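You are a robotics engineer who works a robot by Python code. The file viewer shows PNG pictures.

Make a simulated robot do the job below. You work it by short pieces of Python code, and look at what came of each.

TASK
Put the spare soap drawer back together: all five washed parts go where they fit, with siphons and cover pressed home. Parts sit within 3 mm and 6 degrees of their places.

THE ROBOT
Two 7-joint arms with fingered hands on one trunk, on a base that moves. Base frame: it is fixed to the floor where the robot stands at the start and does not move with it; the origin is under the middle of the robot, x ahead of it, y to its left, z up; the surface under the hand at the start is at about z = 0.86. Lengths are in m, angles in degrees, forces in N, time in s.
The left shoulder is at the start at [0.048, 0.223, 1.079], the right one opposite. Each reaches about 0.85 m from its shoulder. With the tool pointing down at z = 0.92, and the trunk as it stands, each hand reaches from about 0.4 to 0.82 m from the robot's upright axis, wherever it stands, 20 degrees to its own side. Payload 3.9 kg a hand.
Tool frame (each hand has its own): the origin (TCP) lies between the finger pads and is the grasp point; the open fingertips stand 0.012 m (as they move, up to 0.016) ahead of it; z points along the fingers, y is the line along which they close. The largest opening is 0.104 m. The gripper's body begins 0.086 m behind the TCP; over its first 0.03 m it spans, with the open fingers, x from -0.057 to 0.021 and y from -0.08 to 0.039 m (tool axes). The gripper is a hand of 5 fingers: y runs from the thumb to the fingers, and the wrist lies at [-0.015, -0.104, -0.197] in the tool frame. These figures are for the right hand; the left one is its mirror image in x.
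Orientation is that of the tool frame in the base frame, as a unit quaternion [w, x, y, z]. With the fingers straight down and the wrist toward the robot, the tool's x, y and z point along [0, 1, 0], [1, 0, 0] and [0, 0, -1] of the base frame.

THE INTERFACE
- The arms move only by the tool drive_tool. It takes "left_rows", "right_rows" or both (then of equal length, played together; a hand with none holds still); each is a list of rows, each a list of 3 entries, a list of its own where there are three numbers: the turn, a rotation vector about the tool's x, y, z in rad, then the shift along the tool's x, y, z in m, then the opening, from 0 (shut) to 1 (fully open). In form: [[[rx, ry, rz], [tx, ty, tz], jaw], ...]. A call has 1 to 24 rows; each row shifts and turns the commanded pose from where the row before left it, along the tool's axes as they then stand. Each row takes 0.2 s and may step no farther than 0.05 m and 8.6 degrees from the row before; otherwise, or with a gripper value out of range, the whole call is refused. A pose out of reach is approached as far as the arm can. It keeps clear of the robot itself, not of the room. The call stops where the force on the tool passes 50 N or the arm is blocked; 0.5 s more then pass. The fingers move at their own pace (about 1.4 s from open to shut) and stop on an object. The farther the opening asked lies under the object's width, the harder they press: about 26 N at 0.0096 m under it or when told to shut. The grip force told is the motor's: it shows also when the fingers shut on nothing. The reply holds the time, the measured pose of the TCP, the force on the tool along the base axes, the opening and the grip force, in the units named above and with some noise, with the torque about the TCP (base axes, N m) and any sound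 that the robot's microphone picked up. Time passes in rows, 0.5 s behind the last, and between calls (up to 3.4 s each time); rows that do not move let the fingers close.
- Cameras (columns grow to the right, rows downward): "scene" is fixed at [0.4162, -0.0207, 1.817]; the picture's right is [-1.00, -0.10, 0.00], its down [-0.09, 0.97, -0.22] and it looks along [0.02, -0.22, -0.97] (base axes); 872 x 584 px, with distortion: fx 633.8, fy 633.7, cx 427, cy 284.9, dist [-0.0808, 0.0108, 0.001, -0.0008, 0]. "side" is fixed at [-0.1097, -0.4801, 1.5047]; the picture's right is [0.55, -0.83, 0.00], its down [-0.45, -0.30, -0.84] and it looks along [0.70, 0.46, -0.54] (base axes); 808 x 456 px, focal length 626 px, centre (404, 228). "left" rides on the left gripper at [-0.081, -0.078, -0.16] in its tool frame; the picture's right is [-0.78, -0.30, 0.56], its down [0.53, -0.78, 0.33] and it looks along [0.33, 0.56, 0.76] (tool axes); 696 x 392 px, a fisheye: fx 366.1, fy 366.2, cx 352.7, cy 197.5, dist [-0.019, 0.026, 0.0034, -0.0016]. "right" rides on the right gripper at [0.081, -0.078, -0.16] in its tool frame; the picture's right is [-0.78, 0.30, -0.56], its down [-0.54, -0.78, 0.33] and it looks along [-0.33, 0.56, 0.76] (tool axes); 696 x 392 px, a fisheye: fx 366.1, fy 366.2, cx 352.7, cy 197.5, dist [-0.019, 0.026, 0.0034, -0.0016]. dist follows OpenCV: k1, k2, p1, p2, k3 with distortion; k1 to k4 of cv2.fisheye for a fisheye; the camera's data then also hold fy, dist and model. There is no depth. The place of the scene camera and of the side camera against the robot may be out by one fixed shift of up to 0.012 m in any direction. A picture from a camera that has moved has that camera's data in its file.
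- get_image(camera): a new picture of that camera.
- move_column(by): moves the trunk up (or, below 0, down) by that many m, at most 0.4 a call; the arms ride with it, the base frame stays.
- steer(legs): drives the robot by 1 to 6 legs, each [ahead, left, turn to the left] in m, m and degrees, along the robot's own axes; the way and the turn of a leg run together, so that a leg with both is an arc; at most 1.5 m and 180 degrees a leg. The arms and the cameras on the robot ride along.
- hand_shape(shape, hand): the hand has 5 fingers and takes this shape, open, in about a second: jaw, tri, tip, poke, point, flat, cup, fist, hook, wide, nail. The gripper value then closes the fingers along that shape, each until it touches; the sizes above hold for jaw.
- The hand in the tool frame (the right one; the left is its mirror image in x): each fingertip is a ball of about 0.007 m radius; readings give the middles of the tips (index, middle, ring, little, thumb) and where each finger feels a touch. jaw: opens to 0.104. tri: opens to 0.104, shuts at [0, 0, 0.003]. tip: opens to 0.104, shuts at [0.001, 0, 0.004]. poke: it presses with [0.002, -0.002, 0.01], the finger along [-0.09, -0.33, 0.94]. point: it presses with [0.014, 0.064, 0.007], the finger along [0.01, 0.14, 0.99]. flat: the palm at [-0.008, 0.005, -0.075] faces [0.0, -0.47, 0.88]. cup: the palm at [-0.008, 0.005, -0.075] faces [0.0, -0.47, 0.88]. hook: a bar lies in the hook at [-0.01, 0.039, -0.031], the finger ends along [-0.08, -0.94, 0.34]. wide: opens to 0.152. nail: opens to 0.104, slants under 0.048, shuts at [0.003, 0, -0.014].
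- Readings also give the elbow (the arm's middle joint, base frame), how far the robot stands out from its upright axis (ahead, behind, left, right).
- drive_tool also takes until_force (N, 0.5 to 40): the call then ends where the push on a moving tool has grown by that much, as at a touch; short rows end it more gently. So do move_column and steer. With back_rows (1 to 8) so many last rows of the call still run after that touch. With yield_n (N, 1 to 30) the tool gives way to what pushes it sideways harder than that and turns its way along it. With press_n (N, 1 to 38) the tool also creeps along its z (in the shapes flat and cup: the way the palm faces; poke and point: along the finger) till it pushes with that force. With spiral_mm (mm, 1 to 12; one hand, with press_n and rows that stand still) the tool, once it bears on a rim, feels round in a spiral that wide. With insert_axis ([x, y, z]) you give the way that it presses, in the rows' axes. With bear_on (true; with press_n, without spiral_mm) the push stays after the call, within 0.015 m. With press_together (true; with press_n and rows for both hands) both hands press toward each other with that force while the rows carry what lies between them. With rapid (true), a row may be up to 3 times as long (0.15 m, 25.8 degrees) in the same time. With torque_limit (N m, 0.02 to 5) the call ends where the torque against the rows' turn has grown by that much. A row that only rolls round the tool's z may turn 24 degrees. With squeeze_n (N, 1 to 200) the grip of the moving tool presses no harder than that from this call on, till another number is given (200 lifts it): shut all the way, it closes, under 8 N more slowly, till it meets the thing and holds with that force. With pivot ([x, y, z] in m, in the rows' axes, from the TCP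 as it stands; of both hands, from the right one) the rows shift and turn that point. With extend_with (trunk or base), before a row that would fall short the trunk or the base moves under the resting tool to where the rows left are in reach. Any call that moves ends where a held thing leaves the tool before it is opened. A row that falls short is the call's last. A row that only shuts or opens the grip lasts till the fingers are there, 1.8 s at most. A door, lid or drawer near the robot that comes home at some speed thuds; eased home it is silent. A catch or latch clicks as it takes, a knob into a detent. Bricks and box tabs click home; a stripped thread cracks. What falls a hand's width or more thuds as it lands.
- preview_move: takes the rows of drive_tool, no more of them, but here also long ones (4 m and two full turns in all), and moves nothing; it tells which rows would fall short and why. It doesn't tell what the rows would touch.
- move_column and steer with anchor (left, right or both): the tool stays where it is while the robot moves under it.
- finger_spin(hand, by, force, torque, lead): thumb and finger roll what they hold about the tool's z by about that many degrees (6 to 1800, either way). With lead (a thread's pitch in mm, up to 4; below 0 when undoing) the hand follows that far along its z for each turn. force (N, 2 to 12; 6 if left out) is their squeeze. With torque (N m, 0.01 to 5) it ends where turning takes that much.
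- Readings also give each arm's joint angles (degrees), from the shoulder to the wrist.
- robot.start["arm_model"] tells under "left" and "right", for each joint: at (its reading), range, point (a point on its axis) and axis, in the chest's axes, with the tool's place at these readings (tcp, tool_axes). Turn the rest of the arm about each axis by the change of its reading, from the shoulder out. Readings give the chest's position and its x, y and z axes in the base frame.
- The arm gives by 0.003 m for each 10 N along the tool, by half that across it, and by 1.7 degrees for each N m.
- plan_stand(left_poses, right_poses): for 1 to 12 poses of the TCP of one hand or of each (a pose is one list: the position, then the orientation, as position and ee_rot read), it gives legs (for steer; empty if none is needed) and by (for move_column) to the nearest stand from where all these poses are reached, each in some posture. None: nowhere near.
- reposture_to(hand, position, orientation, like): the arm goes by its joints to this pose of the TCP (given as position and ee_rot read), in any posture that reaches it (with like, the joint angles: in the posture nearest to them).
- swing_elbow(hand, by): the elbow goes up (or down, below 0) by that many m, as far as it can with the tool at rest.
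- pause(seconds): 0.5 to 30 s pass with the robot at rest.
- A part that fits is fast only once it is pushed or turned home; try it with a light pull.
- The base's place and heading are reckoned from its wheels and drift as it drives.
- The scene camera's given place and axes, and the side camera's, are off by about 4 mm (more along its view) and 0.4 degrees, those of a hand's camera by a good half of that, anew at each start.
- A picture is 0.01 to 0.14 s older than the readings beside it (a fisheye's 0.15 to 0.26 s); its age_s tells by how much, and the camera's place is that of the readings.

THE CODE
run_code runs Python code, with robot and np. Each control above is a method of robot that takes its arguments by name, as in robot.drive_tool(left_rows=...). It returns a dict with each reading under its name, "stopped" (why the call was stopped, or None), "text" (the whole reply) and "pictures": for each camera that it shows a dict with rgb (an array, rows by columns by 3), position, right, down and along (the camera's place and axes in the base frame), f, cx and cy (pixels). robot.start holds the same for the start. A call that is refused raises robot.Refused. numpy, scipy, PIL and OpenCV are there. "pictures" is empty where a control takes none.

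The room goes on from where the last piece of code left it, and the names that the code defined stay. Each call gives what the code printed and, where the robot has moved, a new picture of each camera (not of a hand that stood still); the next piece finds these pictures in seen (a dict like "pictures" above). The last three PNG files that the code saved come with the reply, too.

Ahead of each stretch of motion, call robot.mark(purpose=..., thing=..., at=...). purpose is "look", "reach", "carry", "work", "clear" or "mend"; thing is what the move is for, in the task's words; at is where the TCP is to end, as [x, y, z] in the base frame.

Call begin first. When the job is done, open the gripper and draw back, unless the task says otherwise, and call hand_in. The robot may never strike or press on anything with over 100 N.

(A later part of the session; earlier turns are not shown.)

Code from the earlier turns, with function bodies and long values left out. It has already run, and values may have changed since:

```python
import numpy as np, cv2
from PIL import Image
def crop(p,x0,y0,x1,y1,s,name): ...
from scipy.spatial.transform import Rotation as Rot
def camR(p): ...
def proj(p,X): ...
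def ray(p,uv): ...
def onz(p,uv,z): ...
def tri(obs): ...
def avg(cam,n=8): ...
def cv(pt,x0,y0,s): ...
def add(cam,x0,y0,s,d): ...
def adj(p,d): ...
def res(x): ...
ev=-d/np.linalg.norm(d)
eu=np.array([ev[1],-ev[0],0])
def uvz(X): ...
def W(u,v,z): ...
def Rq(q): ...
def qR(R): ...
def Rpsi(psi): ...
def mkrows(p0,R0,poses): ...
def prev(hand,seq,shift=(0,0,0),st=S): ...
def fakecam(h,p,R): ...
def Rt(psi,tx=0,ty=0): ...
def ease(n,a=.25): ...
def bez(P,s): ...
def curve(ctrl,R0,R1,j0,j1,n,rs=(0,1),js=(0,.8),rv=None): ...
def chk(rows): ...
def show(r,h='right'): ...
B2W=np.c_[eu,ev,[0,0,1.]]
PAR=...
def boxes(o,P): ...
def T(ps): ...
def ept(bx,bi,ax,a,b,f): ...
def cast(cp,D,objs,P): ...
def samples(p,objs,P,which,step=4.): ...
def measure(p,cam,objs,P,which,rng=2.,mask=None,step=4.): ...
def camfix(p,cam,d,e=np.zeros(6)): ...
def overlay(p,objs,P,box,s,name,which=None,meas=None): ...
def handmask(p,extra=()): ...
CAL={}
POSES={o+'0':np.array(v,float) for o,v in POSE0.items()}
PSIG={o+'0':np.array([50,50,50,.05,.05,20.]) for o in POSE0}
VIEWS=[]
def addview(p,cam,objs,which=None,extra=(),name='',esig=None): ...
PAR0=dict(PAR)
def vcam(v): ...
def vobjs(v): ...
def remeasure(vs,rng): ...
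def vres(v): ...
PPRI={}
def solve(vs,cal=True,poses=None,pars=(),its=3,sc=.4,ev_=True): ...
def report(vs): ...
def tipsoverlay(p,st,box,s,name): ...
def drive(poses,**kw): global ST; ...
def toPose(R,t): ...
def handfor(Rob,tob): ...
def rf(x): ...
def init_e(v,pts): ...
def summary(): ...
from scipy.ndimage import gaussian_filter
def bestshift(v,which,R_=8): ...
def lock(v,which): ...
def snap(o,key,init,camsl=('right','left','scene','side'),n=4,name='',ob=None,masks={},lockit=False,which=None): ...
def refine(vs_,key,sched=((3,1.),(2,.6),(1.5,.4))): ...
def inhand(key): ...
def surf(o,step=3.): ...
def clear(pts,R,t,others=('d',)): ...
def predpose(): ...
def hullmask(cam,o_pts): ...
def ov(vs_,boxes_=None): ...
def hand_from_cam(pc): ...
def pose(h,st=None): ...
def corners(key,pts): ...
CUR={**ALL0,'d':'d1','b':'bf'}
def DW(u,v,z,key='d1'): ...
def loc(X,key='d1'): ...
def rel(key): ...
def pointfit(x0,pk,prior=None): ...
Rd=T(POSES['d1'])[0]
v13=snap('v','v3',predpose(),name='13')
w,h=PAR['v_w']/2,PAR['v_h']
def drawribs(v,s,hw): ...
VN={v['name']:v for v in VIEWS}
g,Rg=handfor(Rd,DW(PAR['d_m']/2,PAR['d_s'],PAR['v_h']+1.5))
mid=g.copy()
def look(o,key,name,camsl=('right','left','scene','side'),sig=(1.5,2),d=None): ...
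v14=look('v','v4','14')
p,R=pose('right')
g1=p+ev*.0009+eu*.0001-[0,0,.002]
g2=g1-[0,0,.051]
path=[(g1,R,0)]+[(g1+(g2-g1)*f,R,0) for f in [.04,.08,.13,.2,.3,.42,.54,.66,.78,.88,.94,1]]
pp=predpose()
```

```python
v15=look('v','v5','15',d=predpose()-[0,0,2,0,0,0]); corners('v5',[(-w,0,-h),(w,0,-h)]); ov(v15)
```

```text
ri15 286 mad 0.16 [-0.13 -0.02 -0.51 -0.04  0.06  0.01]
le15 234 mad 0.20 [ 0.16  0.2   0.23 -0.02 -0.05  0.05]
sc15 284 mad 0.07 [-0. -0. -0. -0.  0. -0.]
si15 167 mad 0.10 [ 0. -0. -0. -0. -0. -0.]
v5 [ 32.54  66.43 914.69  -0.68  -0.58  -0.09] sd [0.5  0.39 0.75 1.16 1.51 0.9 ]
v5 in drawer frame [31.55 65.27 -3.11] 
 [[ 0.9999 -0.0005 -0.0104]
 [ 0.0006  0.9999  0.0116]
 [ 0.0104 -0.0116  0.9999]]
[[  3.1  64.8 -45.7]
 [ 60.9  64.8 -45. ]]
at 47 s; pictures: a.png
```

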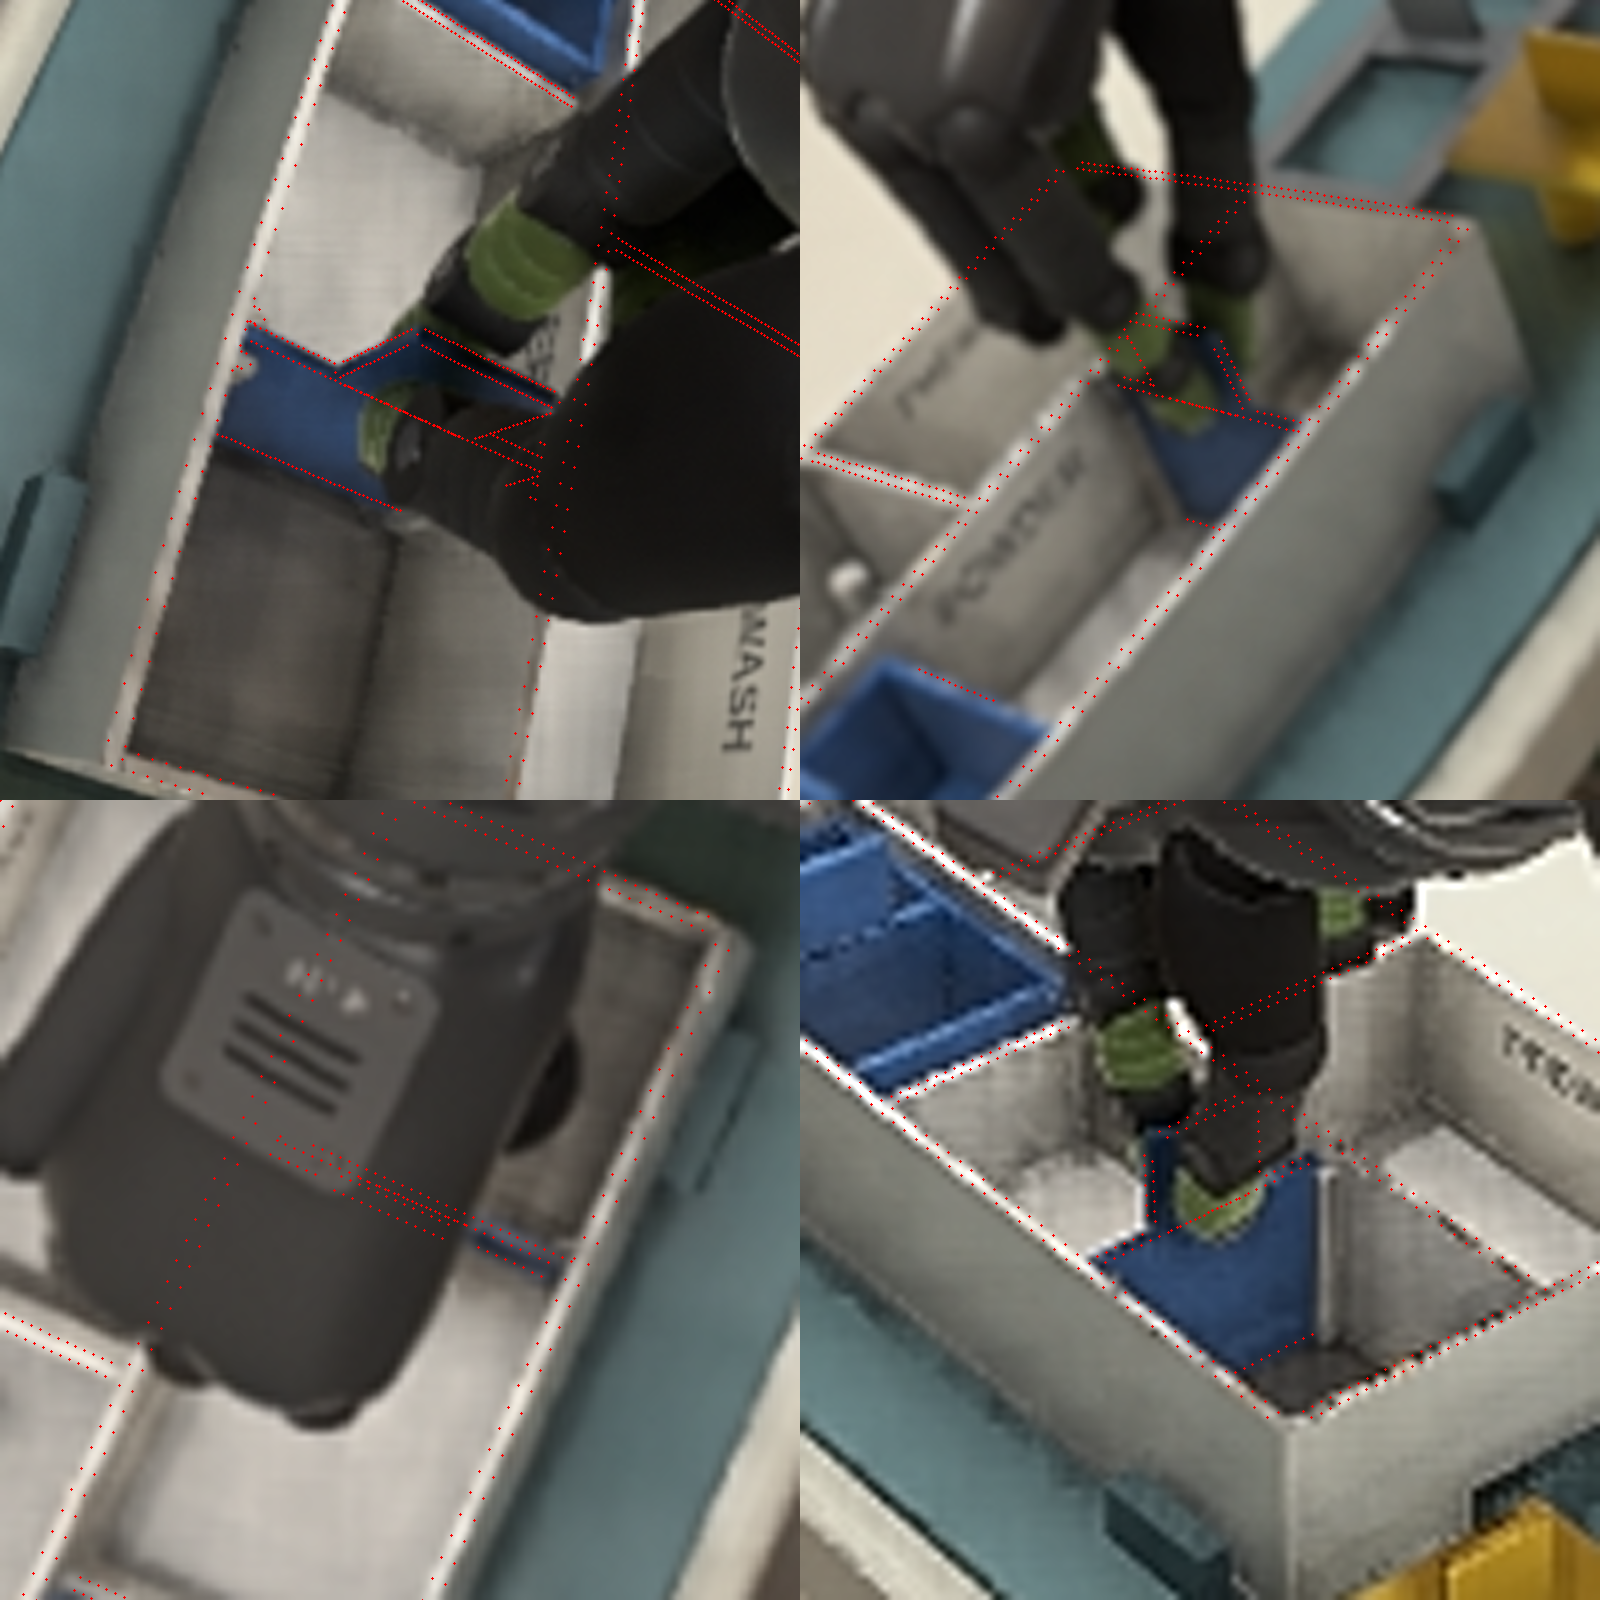

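```python
def toolpt(v,uv,xpl):
    p,R=hand_from_cam(v['p']); c=camfix(v['p'],'right',CAL['right']); d=ray(c,uv)[0]@R; o=(c['position']-p)@R
    return np.round((o+d*(xpl/1000-o[0])/d[0])*1000,1)
for nm,pt in [('DIP',(825,438)),('PIP',(1070,190))]:
    print(nm,[toolpt(VN['r2'],cv(pt,220,170,7),x) for x in (14,16,18)])
v=v14[1]; c=vcam(v); p,R=hand_from_cam(v14[0]['p'])
def grid(v,box,s,name):
    c=vcam(v); x0,y0,x1,y1=box; im=cv2.resize(np.ascontiguousarray(c['rgb'][y0:y1,x0:x1]),None,fx=s,fy=s,interpolation=cv2.INTER_CUBIC)
    for y in range(-30,61,10):
        for z in range(-60,11,10):
            q=(proj(c,p+R@np.array([.003,y/1000,z/1000]))[0]-[x0,y0]+.5)*s; cv2.circle(im,(int(q[0]),int(q[1])),3,(255,0,0) if y or z else (255,255,0),-1)
            if y in(0,30) and z in (0,-30): cv2.putText(im,f'{y},{z}',(int(q[0])+4,int(q[1])),0,.6,(255,255,255),1)
    Image.fromarray(im).save(name)
grid(v14[1],(420,0,540,120),10,'a.png'); grid(v14[3],(350,170,430,260),12,'b.png')
# fascia
X,rr=tri([(vcam(VN['si0']),cv((135,335),290,180,8)),(vcam(VN['l1']),cv((425,1078),370,0,5)),(vcam(VN['r3']),cv((712,150),150,170,6)),(vcam(VN['sc0']),cv((682,1318),200,330,6))]); print('fascia near inner top',loc(X,'d0'),rr)
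```

```text
DIP [array([14. , 13.3, -3.9]), array([16. , 10.6, -8.4]), array([ 18.,   8., -13.])]
PIP [array([ 14. ,  26.6, -27.8]), array([ 16. ,  23.6, -31.6]), array([ 18. ,  20.6, -35.5])]
fascia near inner top [[-13.5 239.1  11.8]] [array([ 0.5, -0.3]), array([-0.2,  0.3]), array([-1.4, -0.4]), array([-0.1,  0. ])]
at 47 s; pictures: a.png, b.png
```

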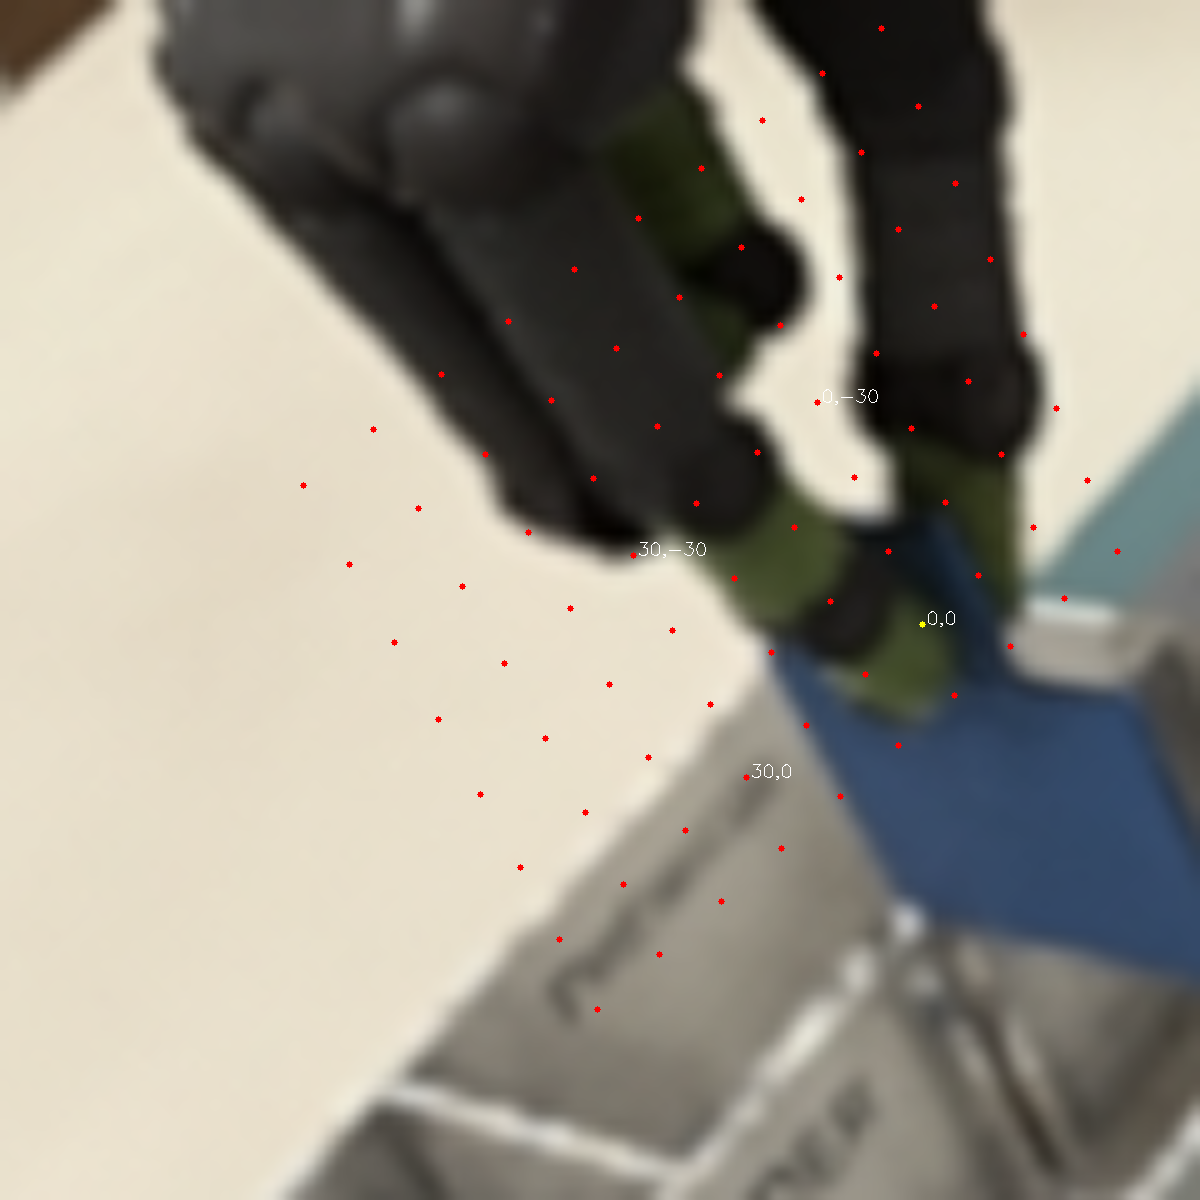

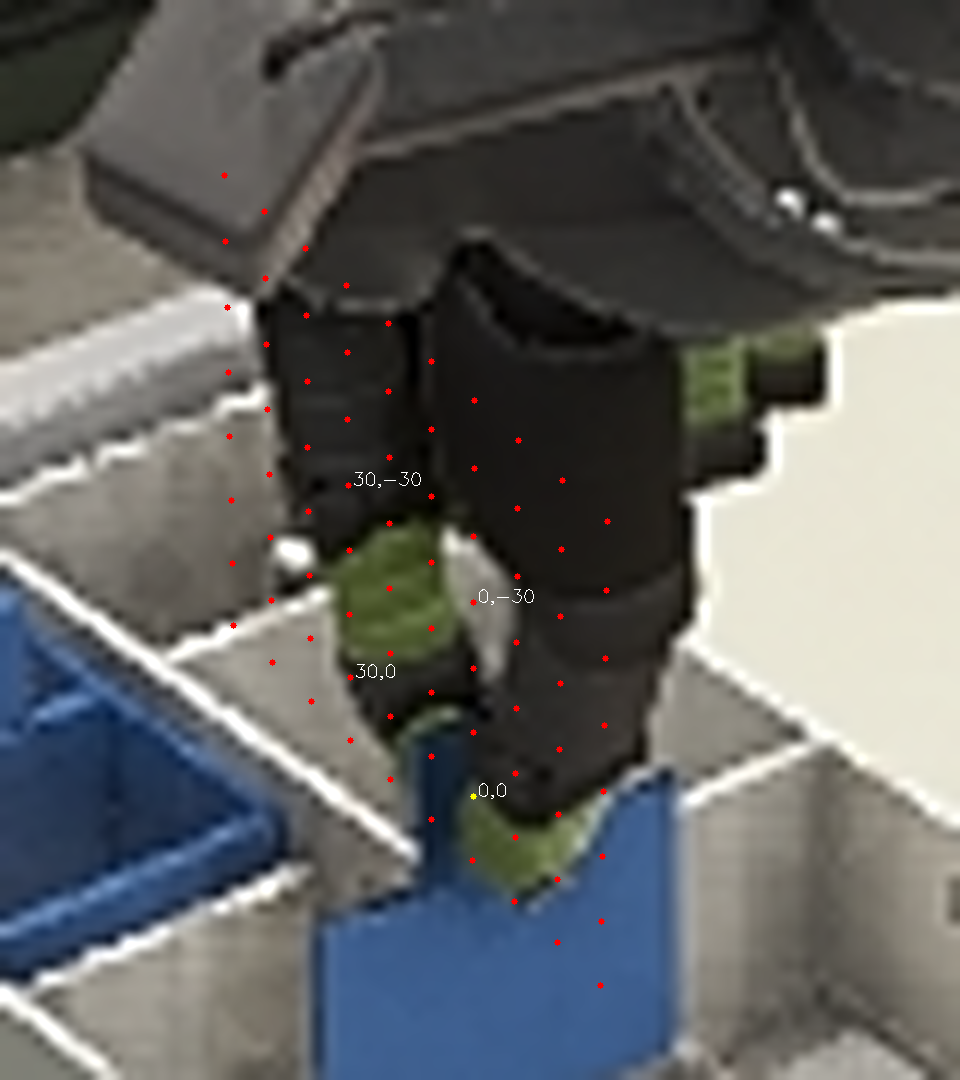

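```python
POSES['vf']=POSES['v5'].copy(); PSIG['vf']=np.array([3,3,3,3,3,3.]); CUR['v']='vf'
def graspfor(key,local,dpsi=-4.5,flip=False):
    Ro,to=T(POSES[key]); Rg=np.c_[-Ro[:,0],Ro[:,1],-Ro[:,2]] if not flip else np.c_[Ro[:,0],-Ro[:,1],-Ro[:,2]]
    Rg=Rg@Rot.from_euler('z',-dpsi,degrees=True).as_matrix()
    return to+Ro@np.array(local)/1000-Rg@np.array([.001,-.0008,.0035]),Rg
p,R=pose('right'); g,Rg=graspfor('y0',(0,0,11)); print(uvz(g),np.degrees(np.arctan2(Rg[1,1],Rg[0,1])))
top=p+[0,0,.03]
path1=[(p,R,.13),(p+[0,0,.005],R,.13),(p+[0,0,.016],R,.13),(top,R,.14)]
path2=curve([top,top+[0,0,.025],g+[0,0,.06]+ev*.01,g+[0,0,.04],g],R,Rg,.14,.2,9,rs=(.05,.7),js=(0,.5))
print(np.array([uvz(q[0])[0] for q in path2])); rows=mkrows(p,R,path1+path2)
robot.mark(purpose='clear',thing='divider',at=top.tolist()); ST=robot.drive_tool(right_rows=rows[:4])
robot.mark(purpose='reach',thing='yellow siphon',at=g.tolist()); ST=robot.drive_tool(right_rows=rows[4:]); show(ST); print(uvz(pose('right')[0]))
B={c:avg(c,4) for c in ['scene','side','left','right']}
v16=[addview(B['right'],'right',CUR,which=['d','v','y'],name='r16'),addview(B['left'],'left',CUR,which=['d','v','y'],name='l16'),addview(B['scene'],'scene',CUR,which=['d','v'],name='sc16'),addview(B['side'],'side',CUR,which=['d','v'],name='si16')]
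refine(v16,'vf'); rel('vf'); ov(v16)
c=vcam(v16[0]); p,R=hand_from_cam(v16[0]['p']); Ro,to=T(POSES['y0']); print('tab centre in tool',(to+Ro@[0,0,.011]-p-v16[0]['e'][:3]/1000)@R*1000)
```

```text
[[  4.  -54.5 919.4]] 68.08271933026519
[[ 32.1  63.1 962.7]
 [ 28.   47.2 969.5]
 [ 22.7  26.1 972.4]
 [ 17.4   4.9 972.1]
 [ 12.3 -16.2 968.8]
 [  7.7 -36.1 960.8]
 [  4.6 -50.5 945. ]
 [  4.  -54.3 927.6]
 [  4.  -54.5 919.4]]
t 51.8 stopped None
right uvz [  3.4 -54.6 917.9] psi 67.87 z axis [ 0.0498 -0.0057 -0.9987] F [-0.4, 0.1, 0.5] T [0.03, -0.01, 0.0] w 0.0203 grip 0.0
 tips [[-0.0006, 0.017, 0.0044], [-0.0088, -0.0042, -0.0454], [-0.0249, -0.0066, -0.0554], [-0.0359, -0.0083, -0.0619], [-0.0005, -0.0178, 0.0027]] 
 joints [84.7, 51.4, -67.4, 110.9, 91.4, -66.9, -11.6] chest [0.009, 0.0003, 1.0856] base [-0.0008, 0.0001, -0.1]
 > right joints allow a turn about the tool's z of: [170.0, -170.0]
[[  3.3 -54.2 917.8]]
r16 318 mad 0.16 [-0.02  0.15  0.12 -0.01  0.    0.07]
l16 345 mad 0.24 [ 0.13  0.27  0.25 -0.05 -0.03  0.07]
sc16 381 mad 0.06 [-0. -0. -0. -0.  0. -0.]
si16 240 mad 0.09 [ 0. -0. -0. -0.  0. -0.]
vf [ 32.59  66.39 915.13  -1.51   0.24  -0.11] sd [0.41 0.28 0.33 0.61 1.15 1.08]
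vf in drawer frame [31.6  65.22 -2.67] 
 [[ 1.     -0.0003  0.0039]
 [ 0.0002  0.9997  0.026 ]
 [-0.0039 -0.026   0.9997]]
tab centre in tool [ 0.141  -1.2242  2.0323]
at 52 s; pictures: scene, right, side, a.png
```

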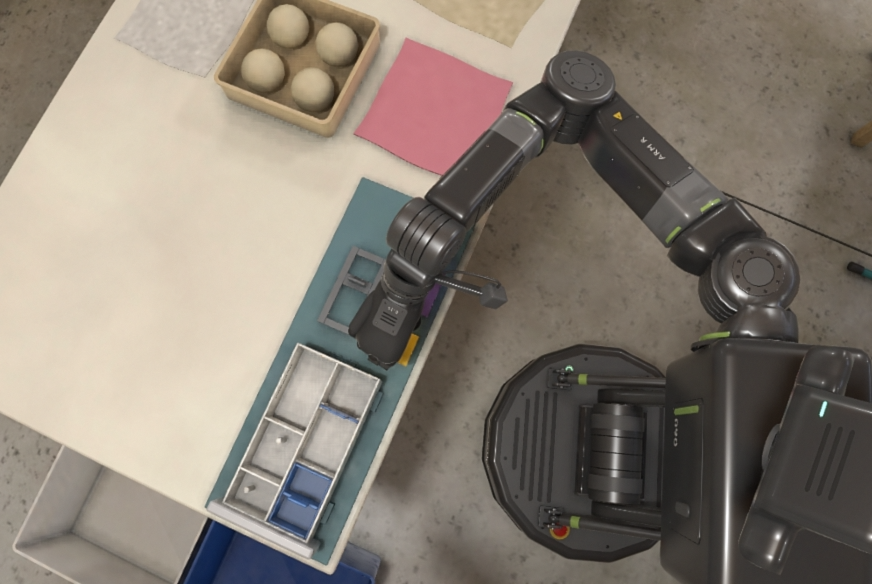

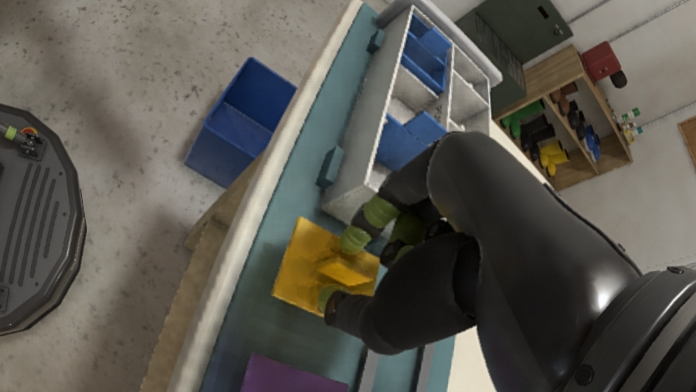

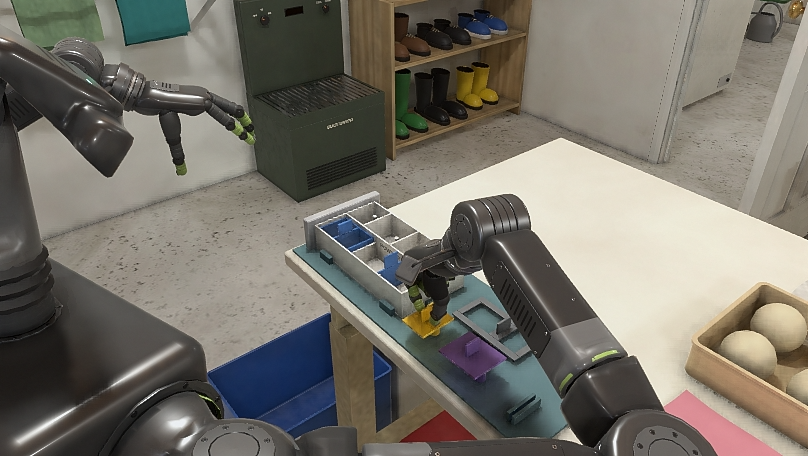

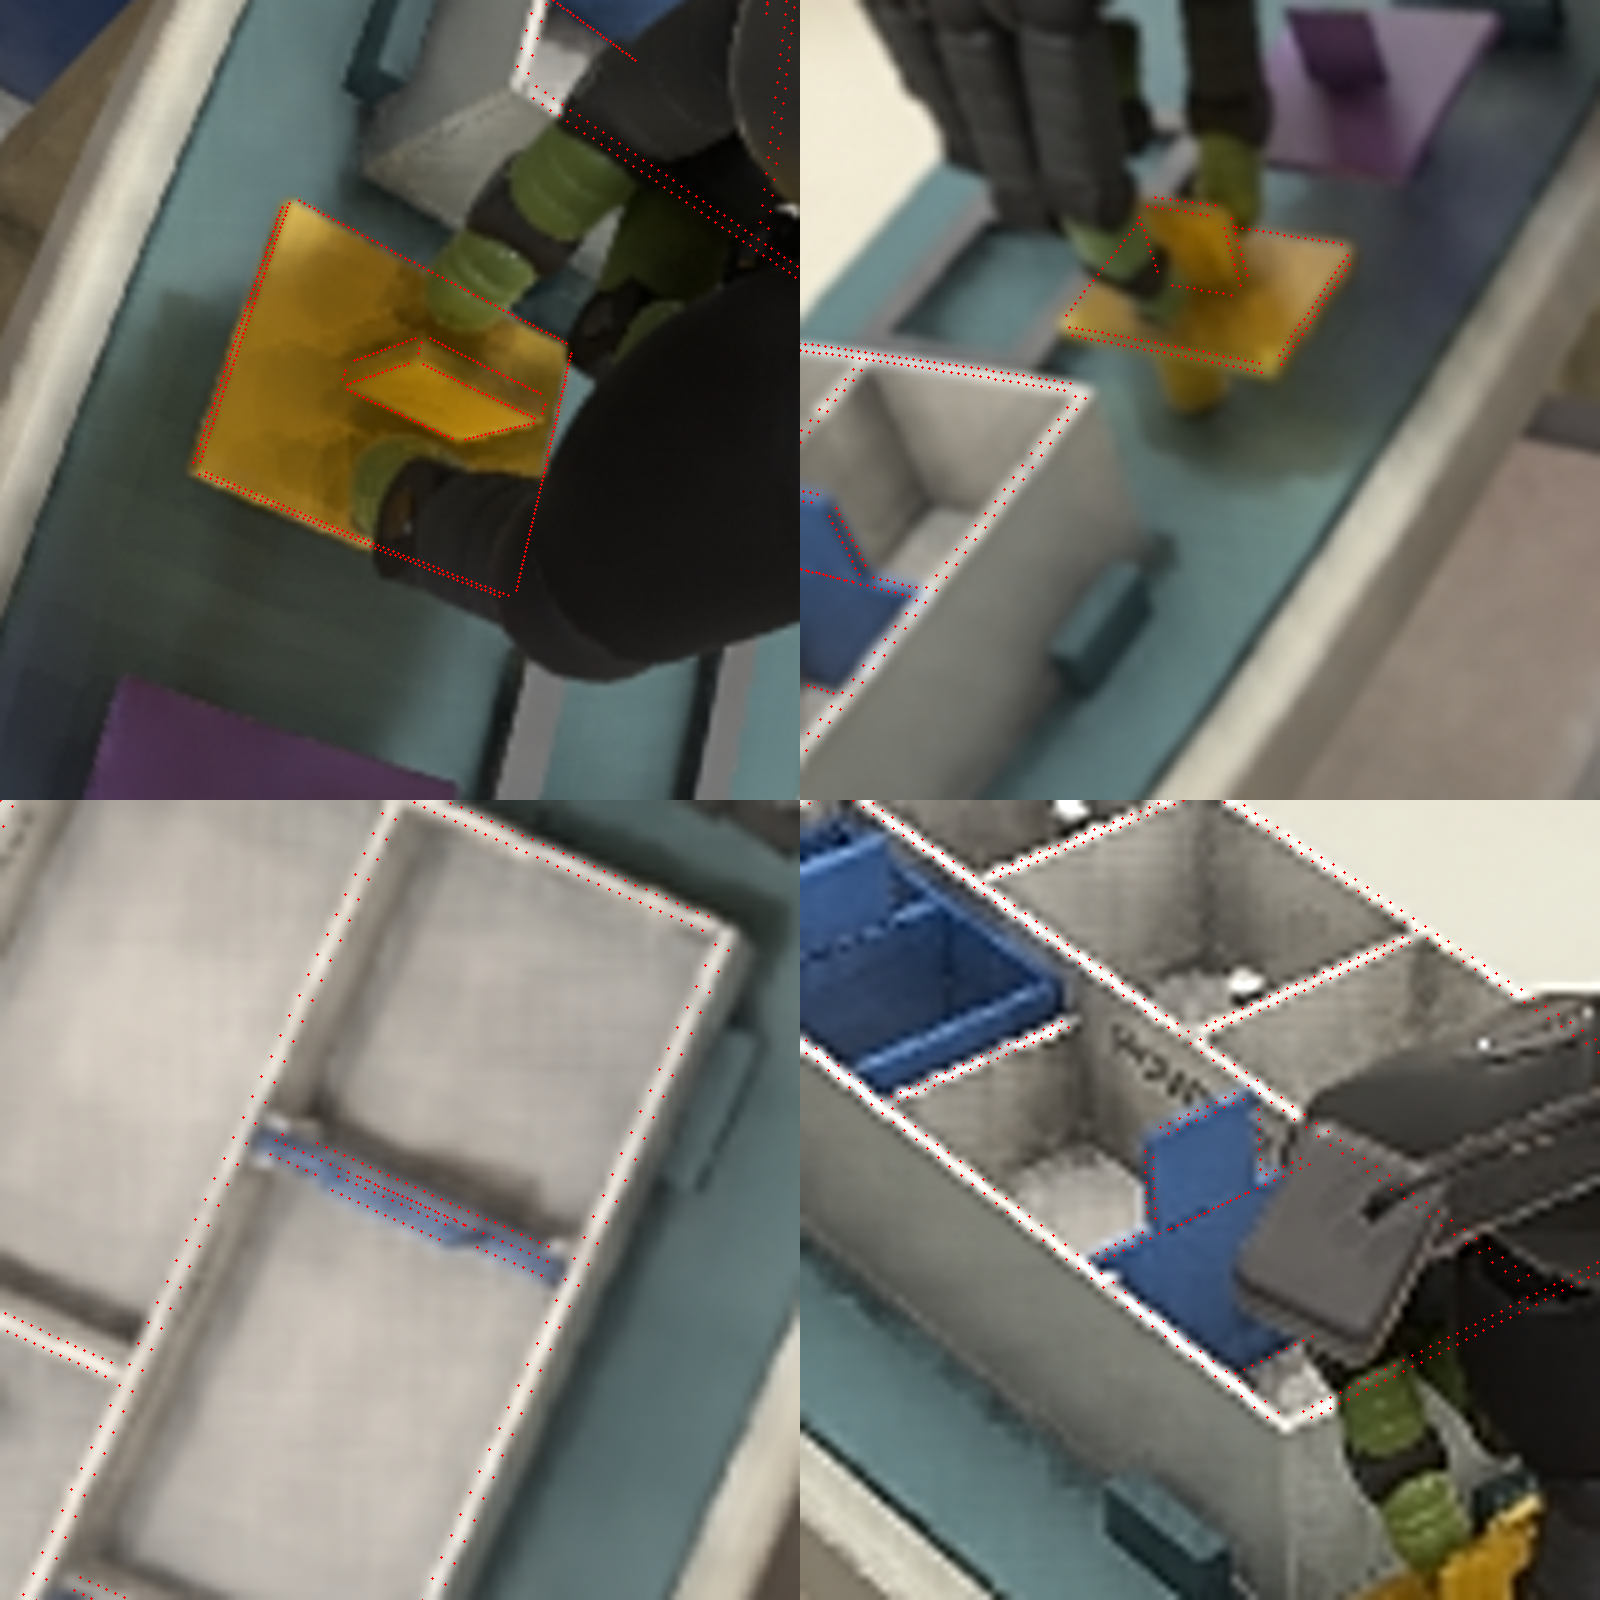

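```python
p,R=pose('right'); INH=inhand('y0')
robot.mark(purpose='reach',thing='yellow siphon',at=p.tolist())
drive([(p,R,0)],squeeze_n=6)
if ST.get('right_touch') and ST['right_touch'][0] and ST['right_touch'][4]:
    robot.mark(purpose='carry',thing='yellow siphon',at=DW(94.4,211,5).tolist())
    drive([(p+[0,0,z],R,0) for z in (.003,.009,.017,.027,.039,.052)])
```

```text
t 53.2 stopped None
right uvz [  2.9 -53.7 918.4] psi 67.87 z axis [ 0.0498 -0.0057 -0.9987] F [-1.1, 0.5, 1.7] T [-0.02, -0.01, -0.03] w 0.0 grip 6.5
 tips [[0.0019, 0.0032, 0.0041], [-0.0078, -0.0041, -0.0495], [-0.024, -0.0076, -0.0574], [-0.0357, -0.0075, -0.0639], [0.0001, -0.0111, 0.0026]] 
 joints [84.7, 51.3, -67.4, 110.8, 91.5, -66.9, -11.6] chest [0.0091, 0.0004, 1.0856] base [-0.0008, 0.0001, -0.1]
 > left_mean force: [0.04, -0.1, -0.02]
 > right_mean force: [-0.08, 0.05, 0.37]
 > right_touch: [[0.0013, -0.0012, 0.0034], -, -, -, [-0.0001, -0.0048, 0.0041]]
 > right joints allow a turn about the tool's z of: [170.0, -170.0]
t 55.0 stopped None
right uvz [  3.7 -54.9 968.7] psi 67.87 z axis [ 0.0498 -0.0057 -0.9987] F [0.8, 0.1, -0.1] T [0.02, 0.02, 0.0] w 0.0 grip 5.5
 tips [[0.0029, 0.0039, 0.0041], [-0.0085, -0.0028, -0.0578], [-0.0248, -0.0053, -0.0648], [-0.0369, -0.0054, -0.0715], [0.0001, -0.0111, 0.0026]] 
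 joints [90.7, 50.2, -65.6, 109.0, 96.1, -71.9, -10.5] chest [0.0069, -0.0001, 1.0867] base [-0.0008, 0.0001, -0.1]
 > right_touch: [[0.0025, -0.001, 0.005], -, -, -, [0.0007, -0.0054, 0.0029]]
 > right joints allow a turn about the tool's z of: [200.0, -160.0]
at 55 s; pictures: scene, right, side
```

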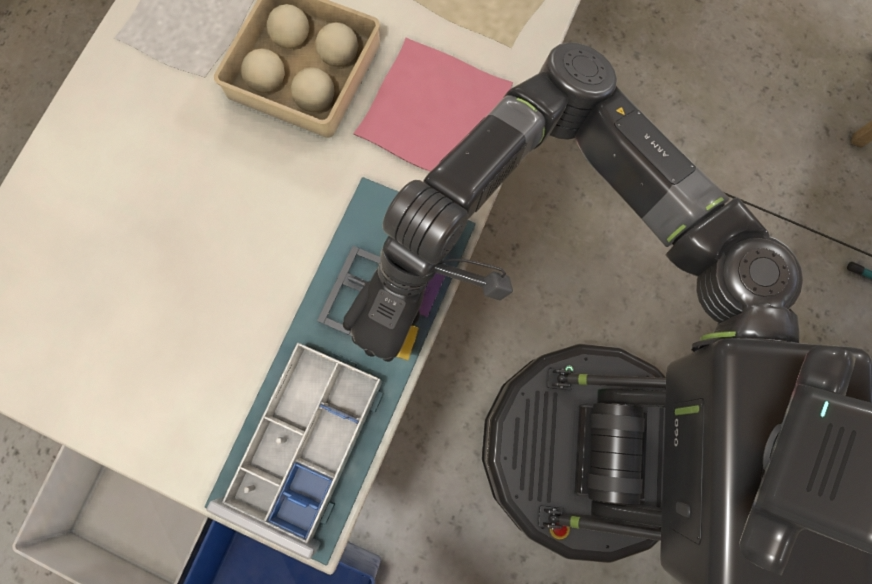

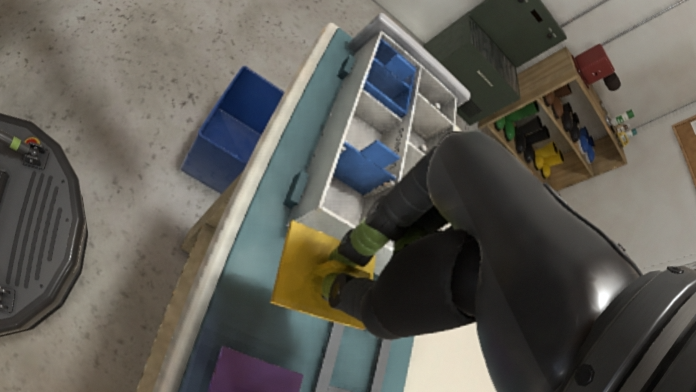

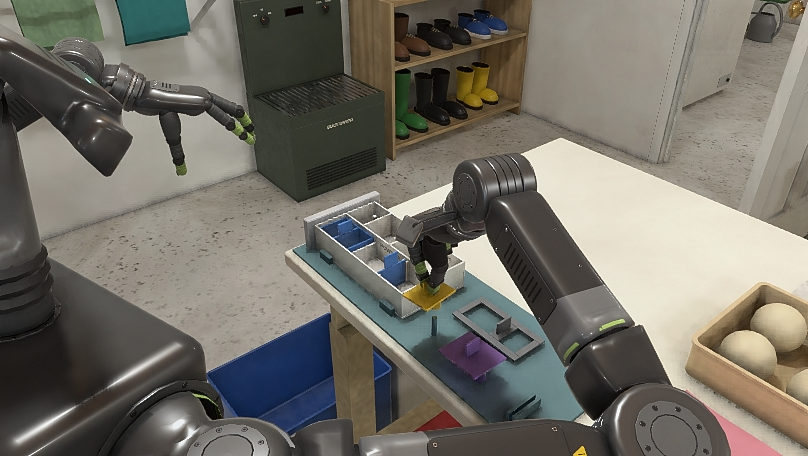

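```python
v17=snap('y','y1',predpose(),name='17')
crop(v17[0]['p'],250,200,400,350,7,'b.png'); crop(v17[1]['p'],540,0,640,70,12,'c.png')
def coarse(vs_,key,o,yaws,shifts):
    x0=POSES[key].copy(); Ro,to=T(x0); G=[]
    for v in vs_:
        im=v['p']['rgb'].astype(float); G.append([np.stack([gaussian_filter(im[...,c],1.,order=od) for c in range(3)],-1) for od in((0,1),(1,0))])
    S_=[samples(vcam(v),vobjs(v),PAR,[o],3.).get(o) for v in vs_]; bx=boxes(o,PAR)[0]; C_=[vcam(v) for v in vs_]
    def score(x):
        R,t=T(x); tot=0
        for v,c,sm,(gx,gy) in zip(vs_,C_,S_,G):
            if sm is None or not len(sm[1]): continue
            I,f,uv,nr,tg=sm; ok=~v['mask'][uv[:,1].astype(int),uv[:,0].astype(int)]
            q=proj(c,ept(bx,*I[ok].T,f[ok])/1000@R.T+t); xx=np.clip(q[:,0].round().astype(int),0,gx.shape[1]-1); yy=np.clip(q[:,1].round().astype(int),0,gx.shape[0]-1)
            tot+=np.sqrt(np.linalg.norm(gx[yy,xx]*nr[ok,:1]+gy[yy,xx]*nr[ok,1:],axis=1)).sum()
        return tot
    def mk(d): return toPose(B2W@Rot.from_rotvec(np.radians(d[3:])).as_matrix()@B2W.T@Ro,to+B2W@d[:3]/1000)
    from scipy.optimize import differential_evolution
    r_=differential_evolution(lambda d:-score(mk(d)),[(-shifts,shifts)]*3+[(-8,8),(-8,8),(-yaws,yaws)],seed=1,maxiter=40,popsize=12,polish=False)
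    POSES[key]=mk(r_.x); PPRI.pop(key,None); print('coarse',np.round(r_.x,1))
coarse(v17,'y1','y',15,4); PSIG['y1']=np.array([2,2,2,3,3,3.])
refine(v17,'y1',((2.5,.8),(1.5,.5),(1.5,.4))); I2=inhand('y1'); print(INH[1]*1000,'\n',I2[0],I2[1]*1000); ov(v17)
```

```text
coarse [-1.2 -1.4 -2.4  1.   0.5  6.1]
ri17 367 mad 0.15 [-0.3  -0.13  0.08 -0.01  0.02  0.01]
le17 332 mad 0.22 [ 0.05  0.05  0.37 -0.08 -0.06  0.03]
sc17 364 mad 0.06 [-0. -0. -0. -0.  0. -0.]
si17 217 mad 0.08 [-0. -0. -0. -0.  0. -0.]
y1 [  2.82 -56.87 954.32   0.39  -1.78   5.72] sd [0.25 0.22 0.35 0.53 0.48 0.34]
[ 0.2587 -1.0768 12.906 ] 
 [[-0.9839  0.178  -0.0149]
 [ 0.178   0.984  -0.0005]
 [ 0.0146 -0.0032 -0.9999]] [ 1.7478 -3.2775 13.8466]
at 55 s; pictures: b.png, c.png, a.png
```

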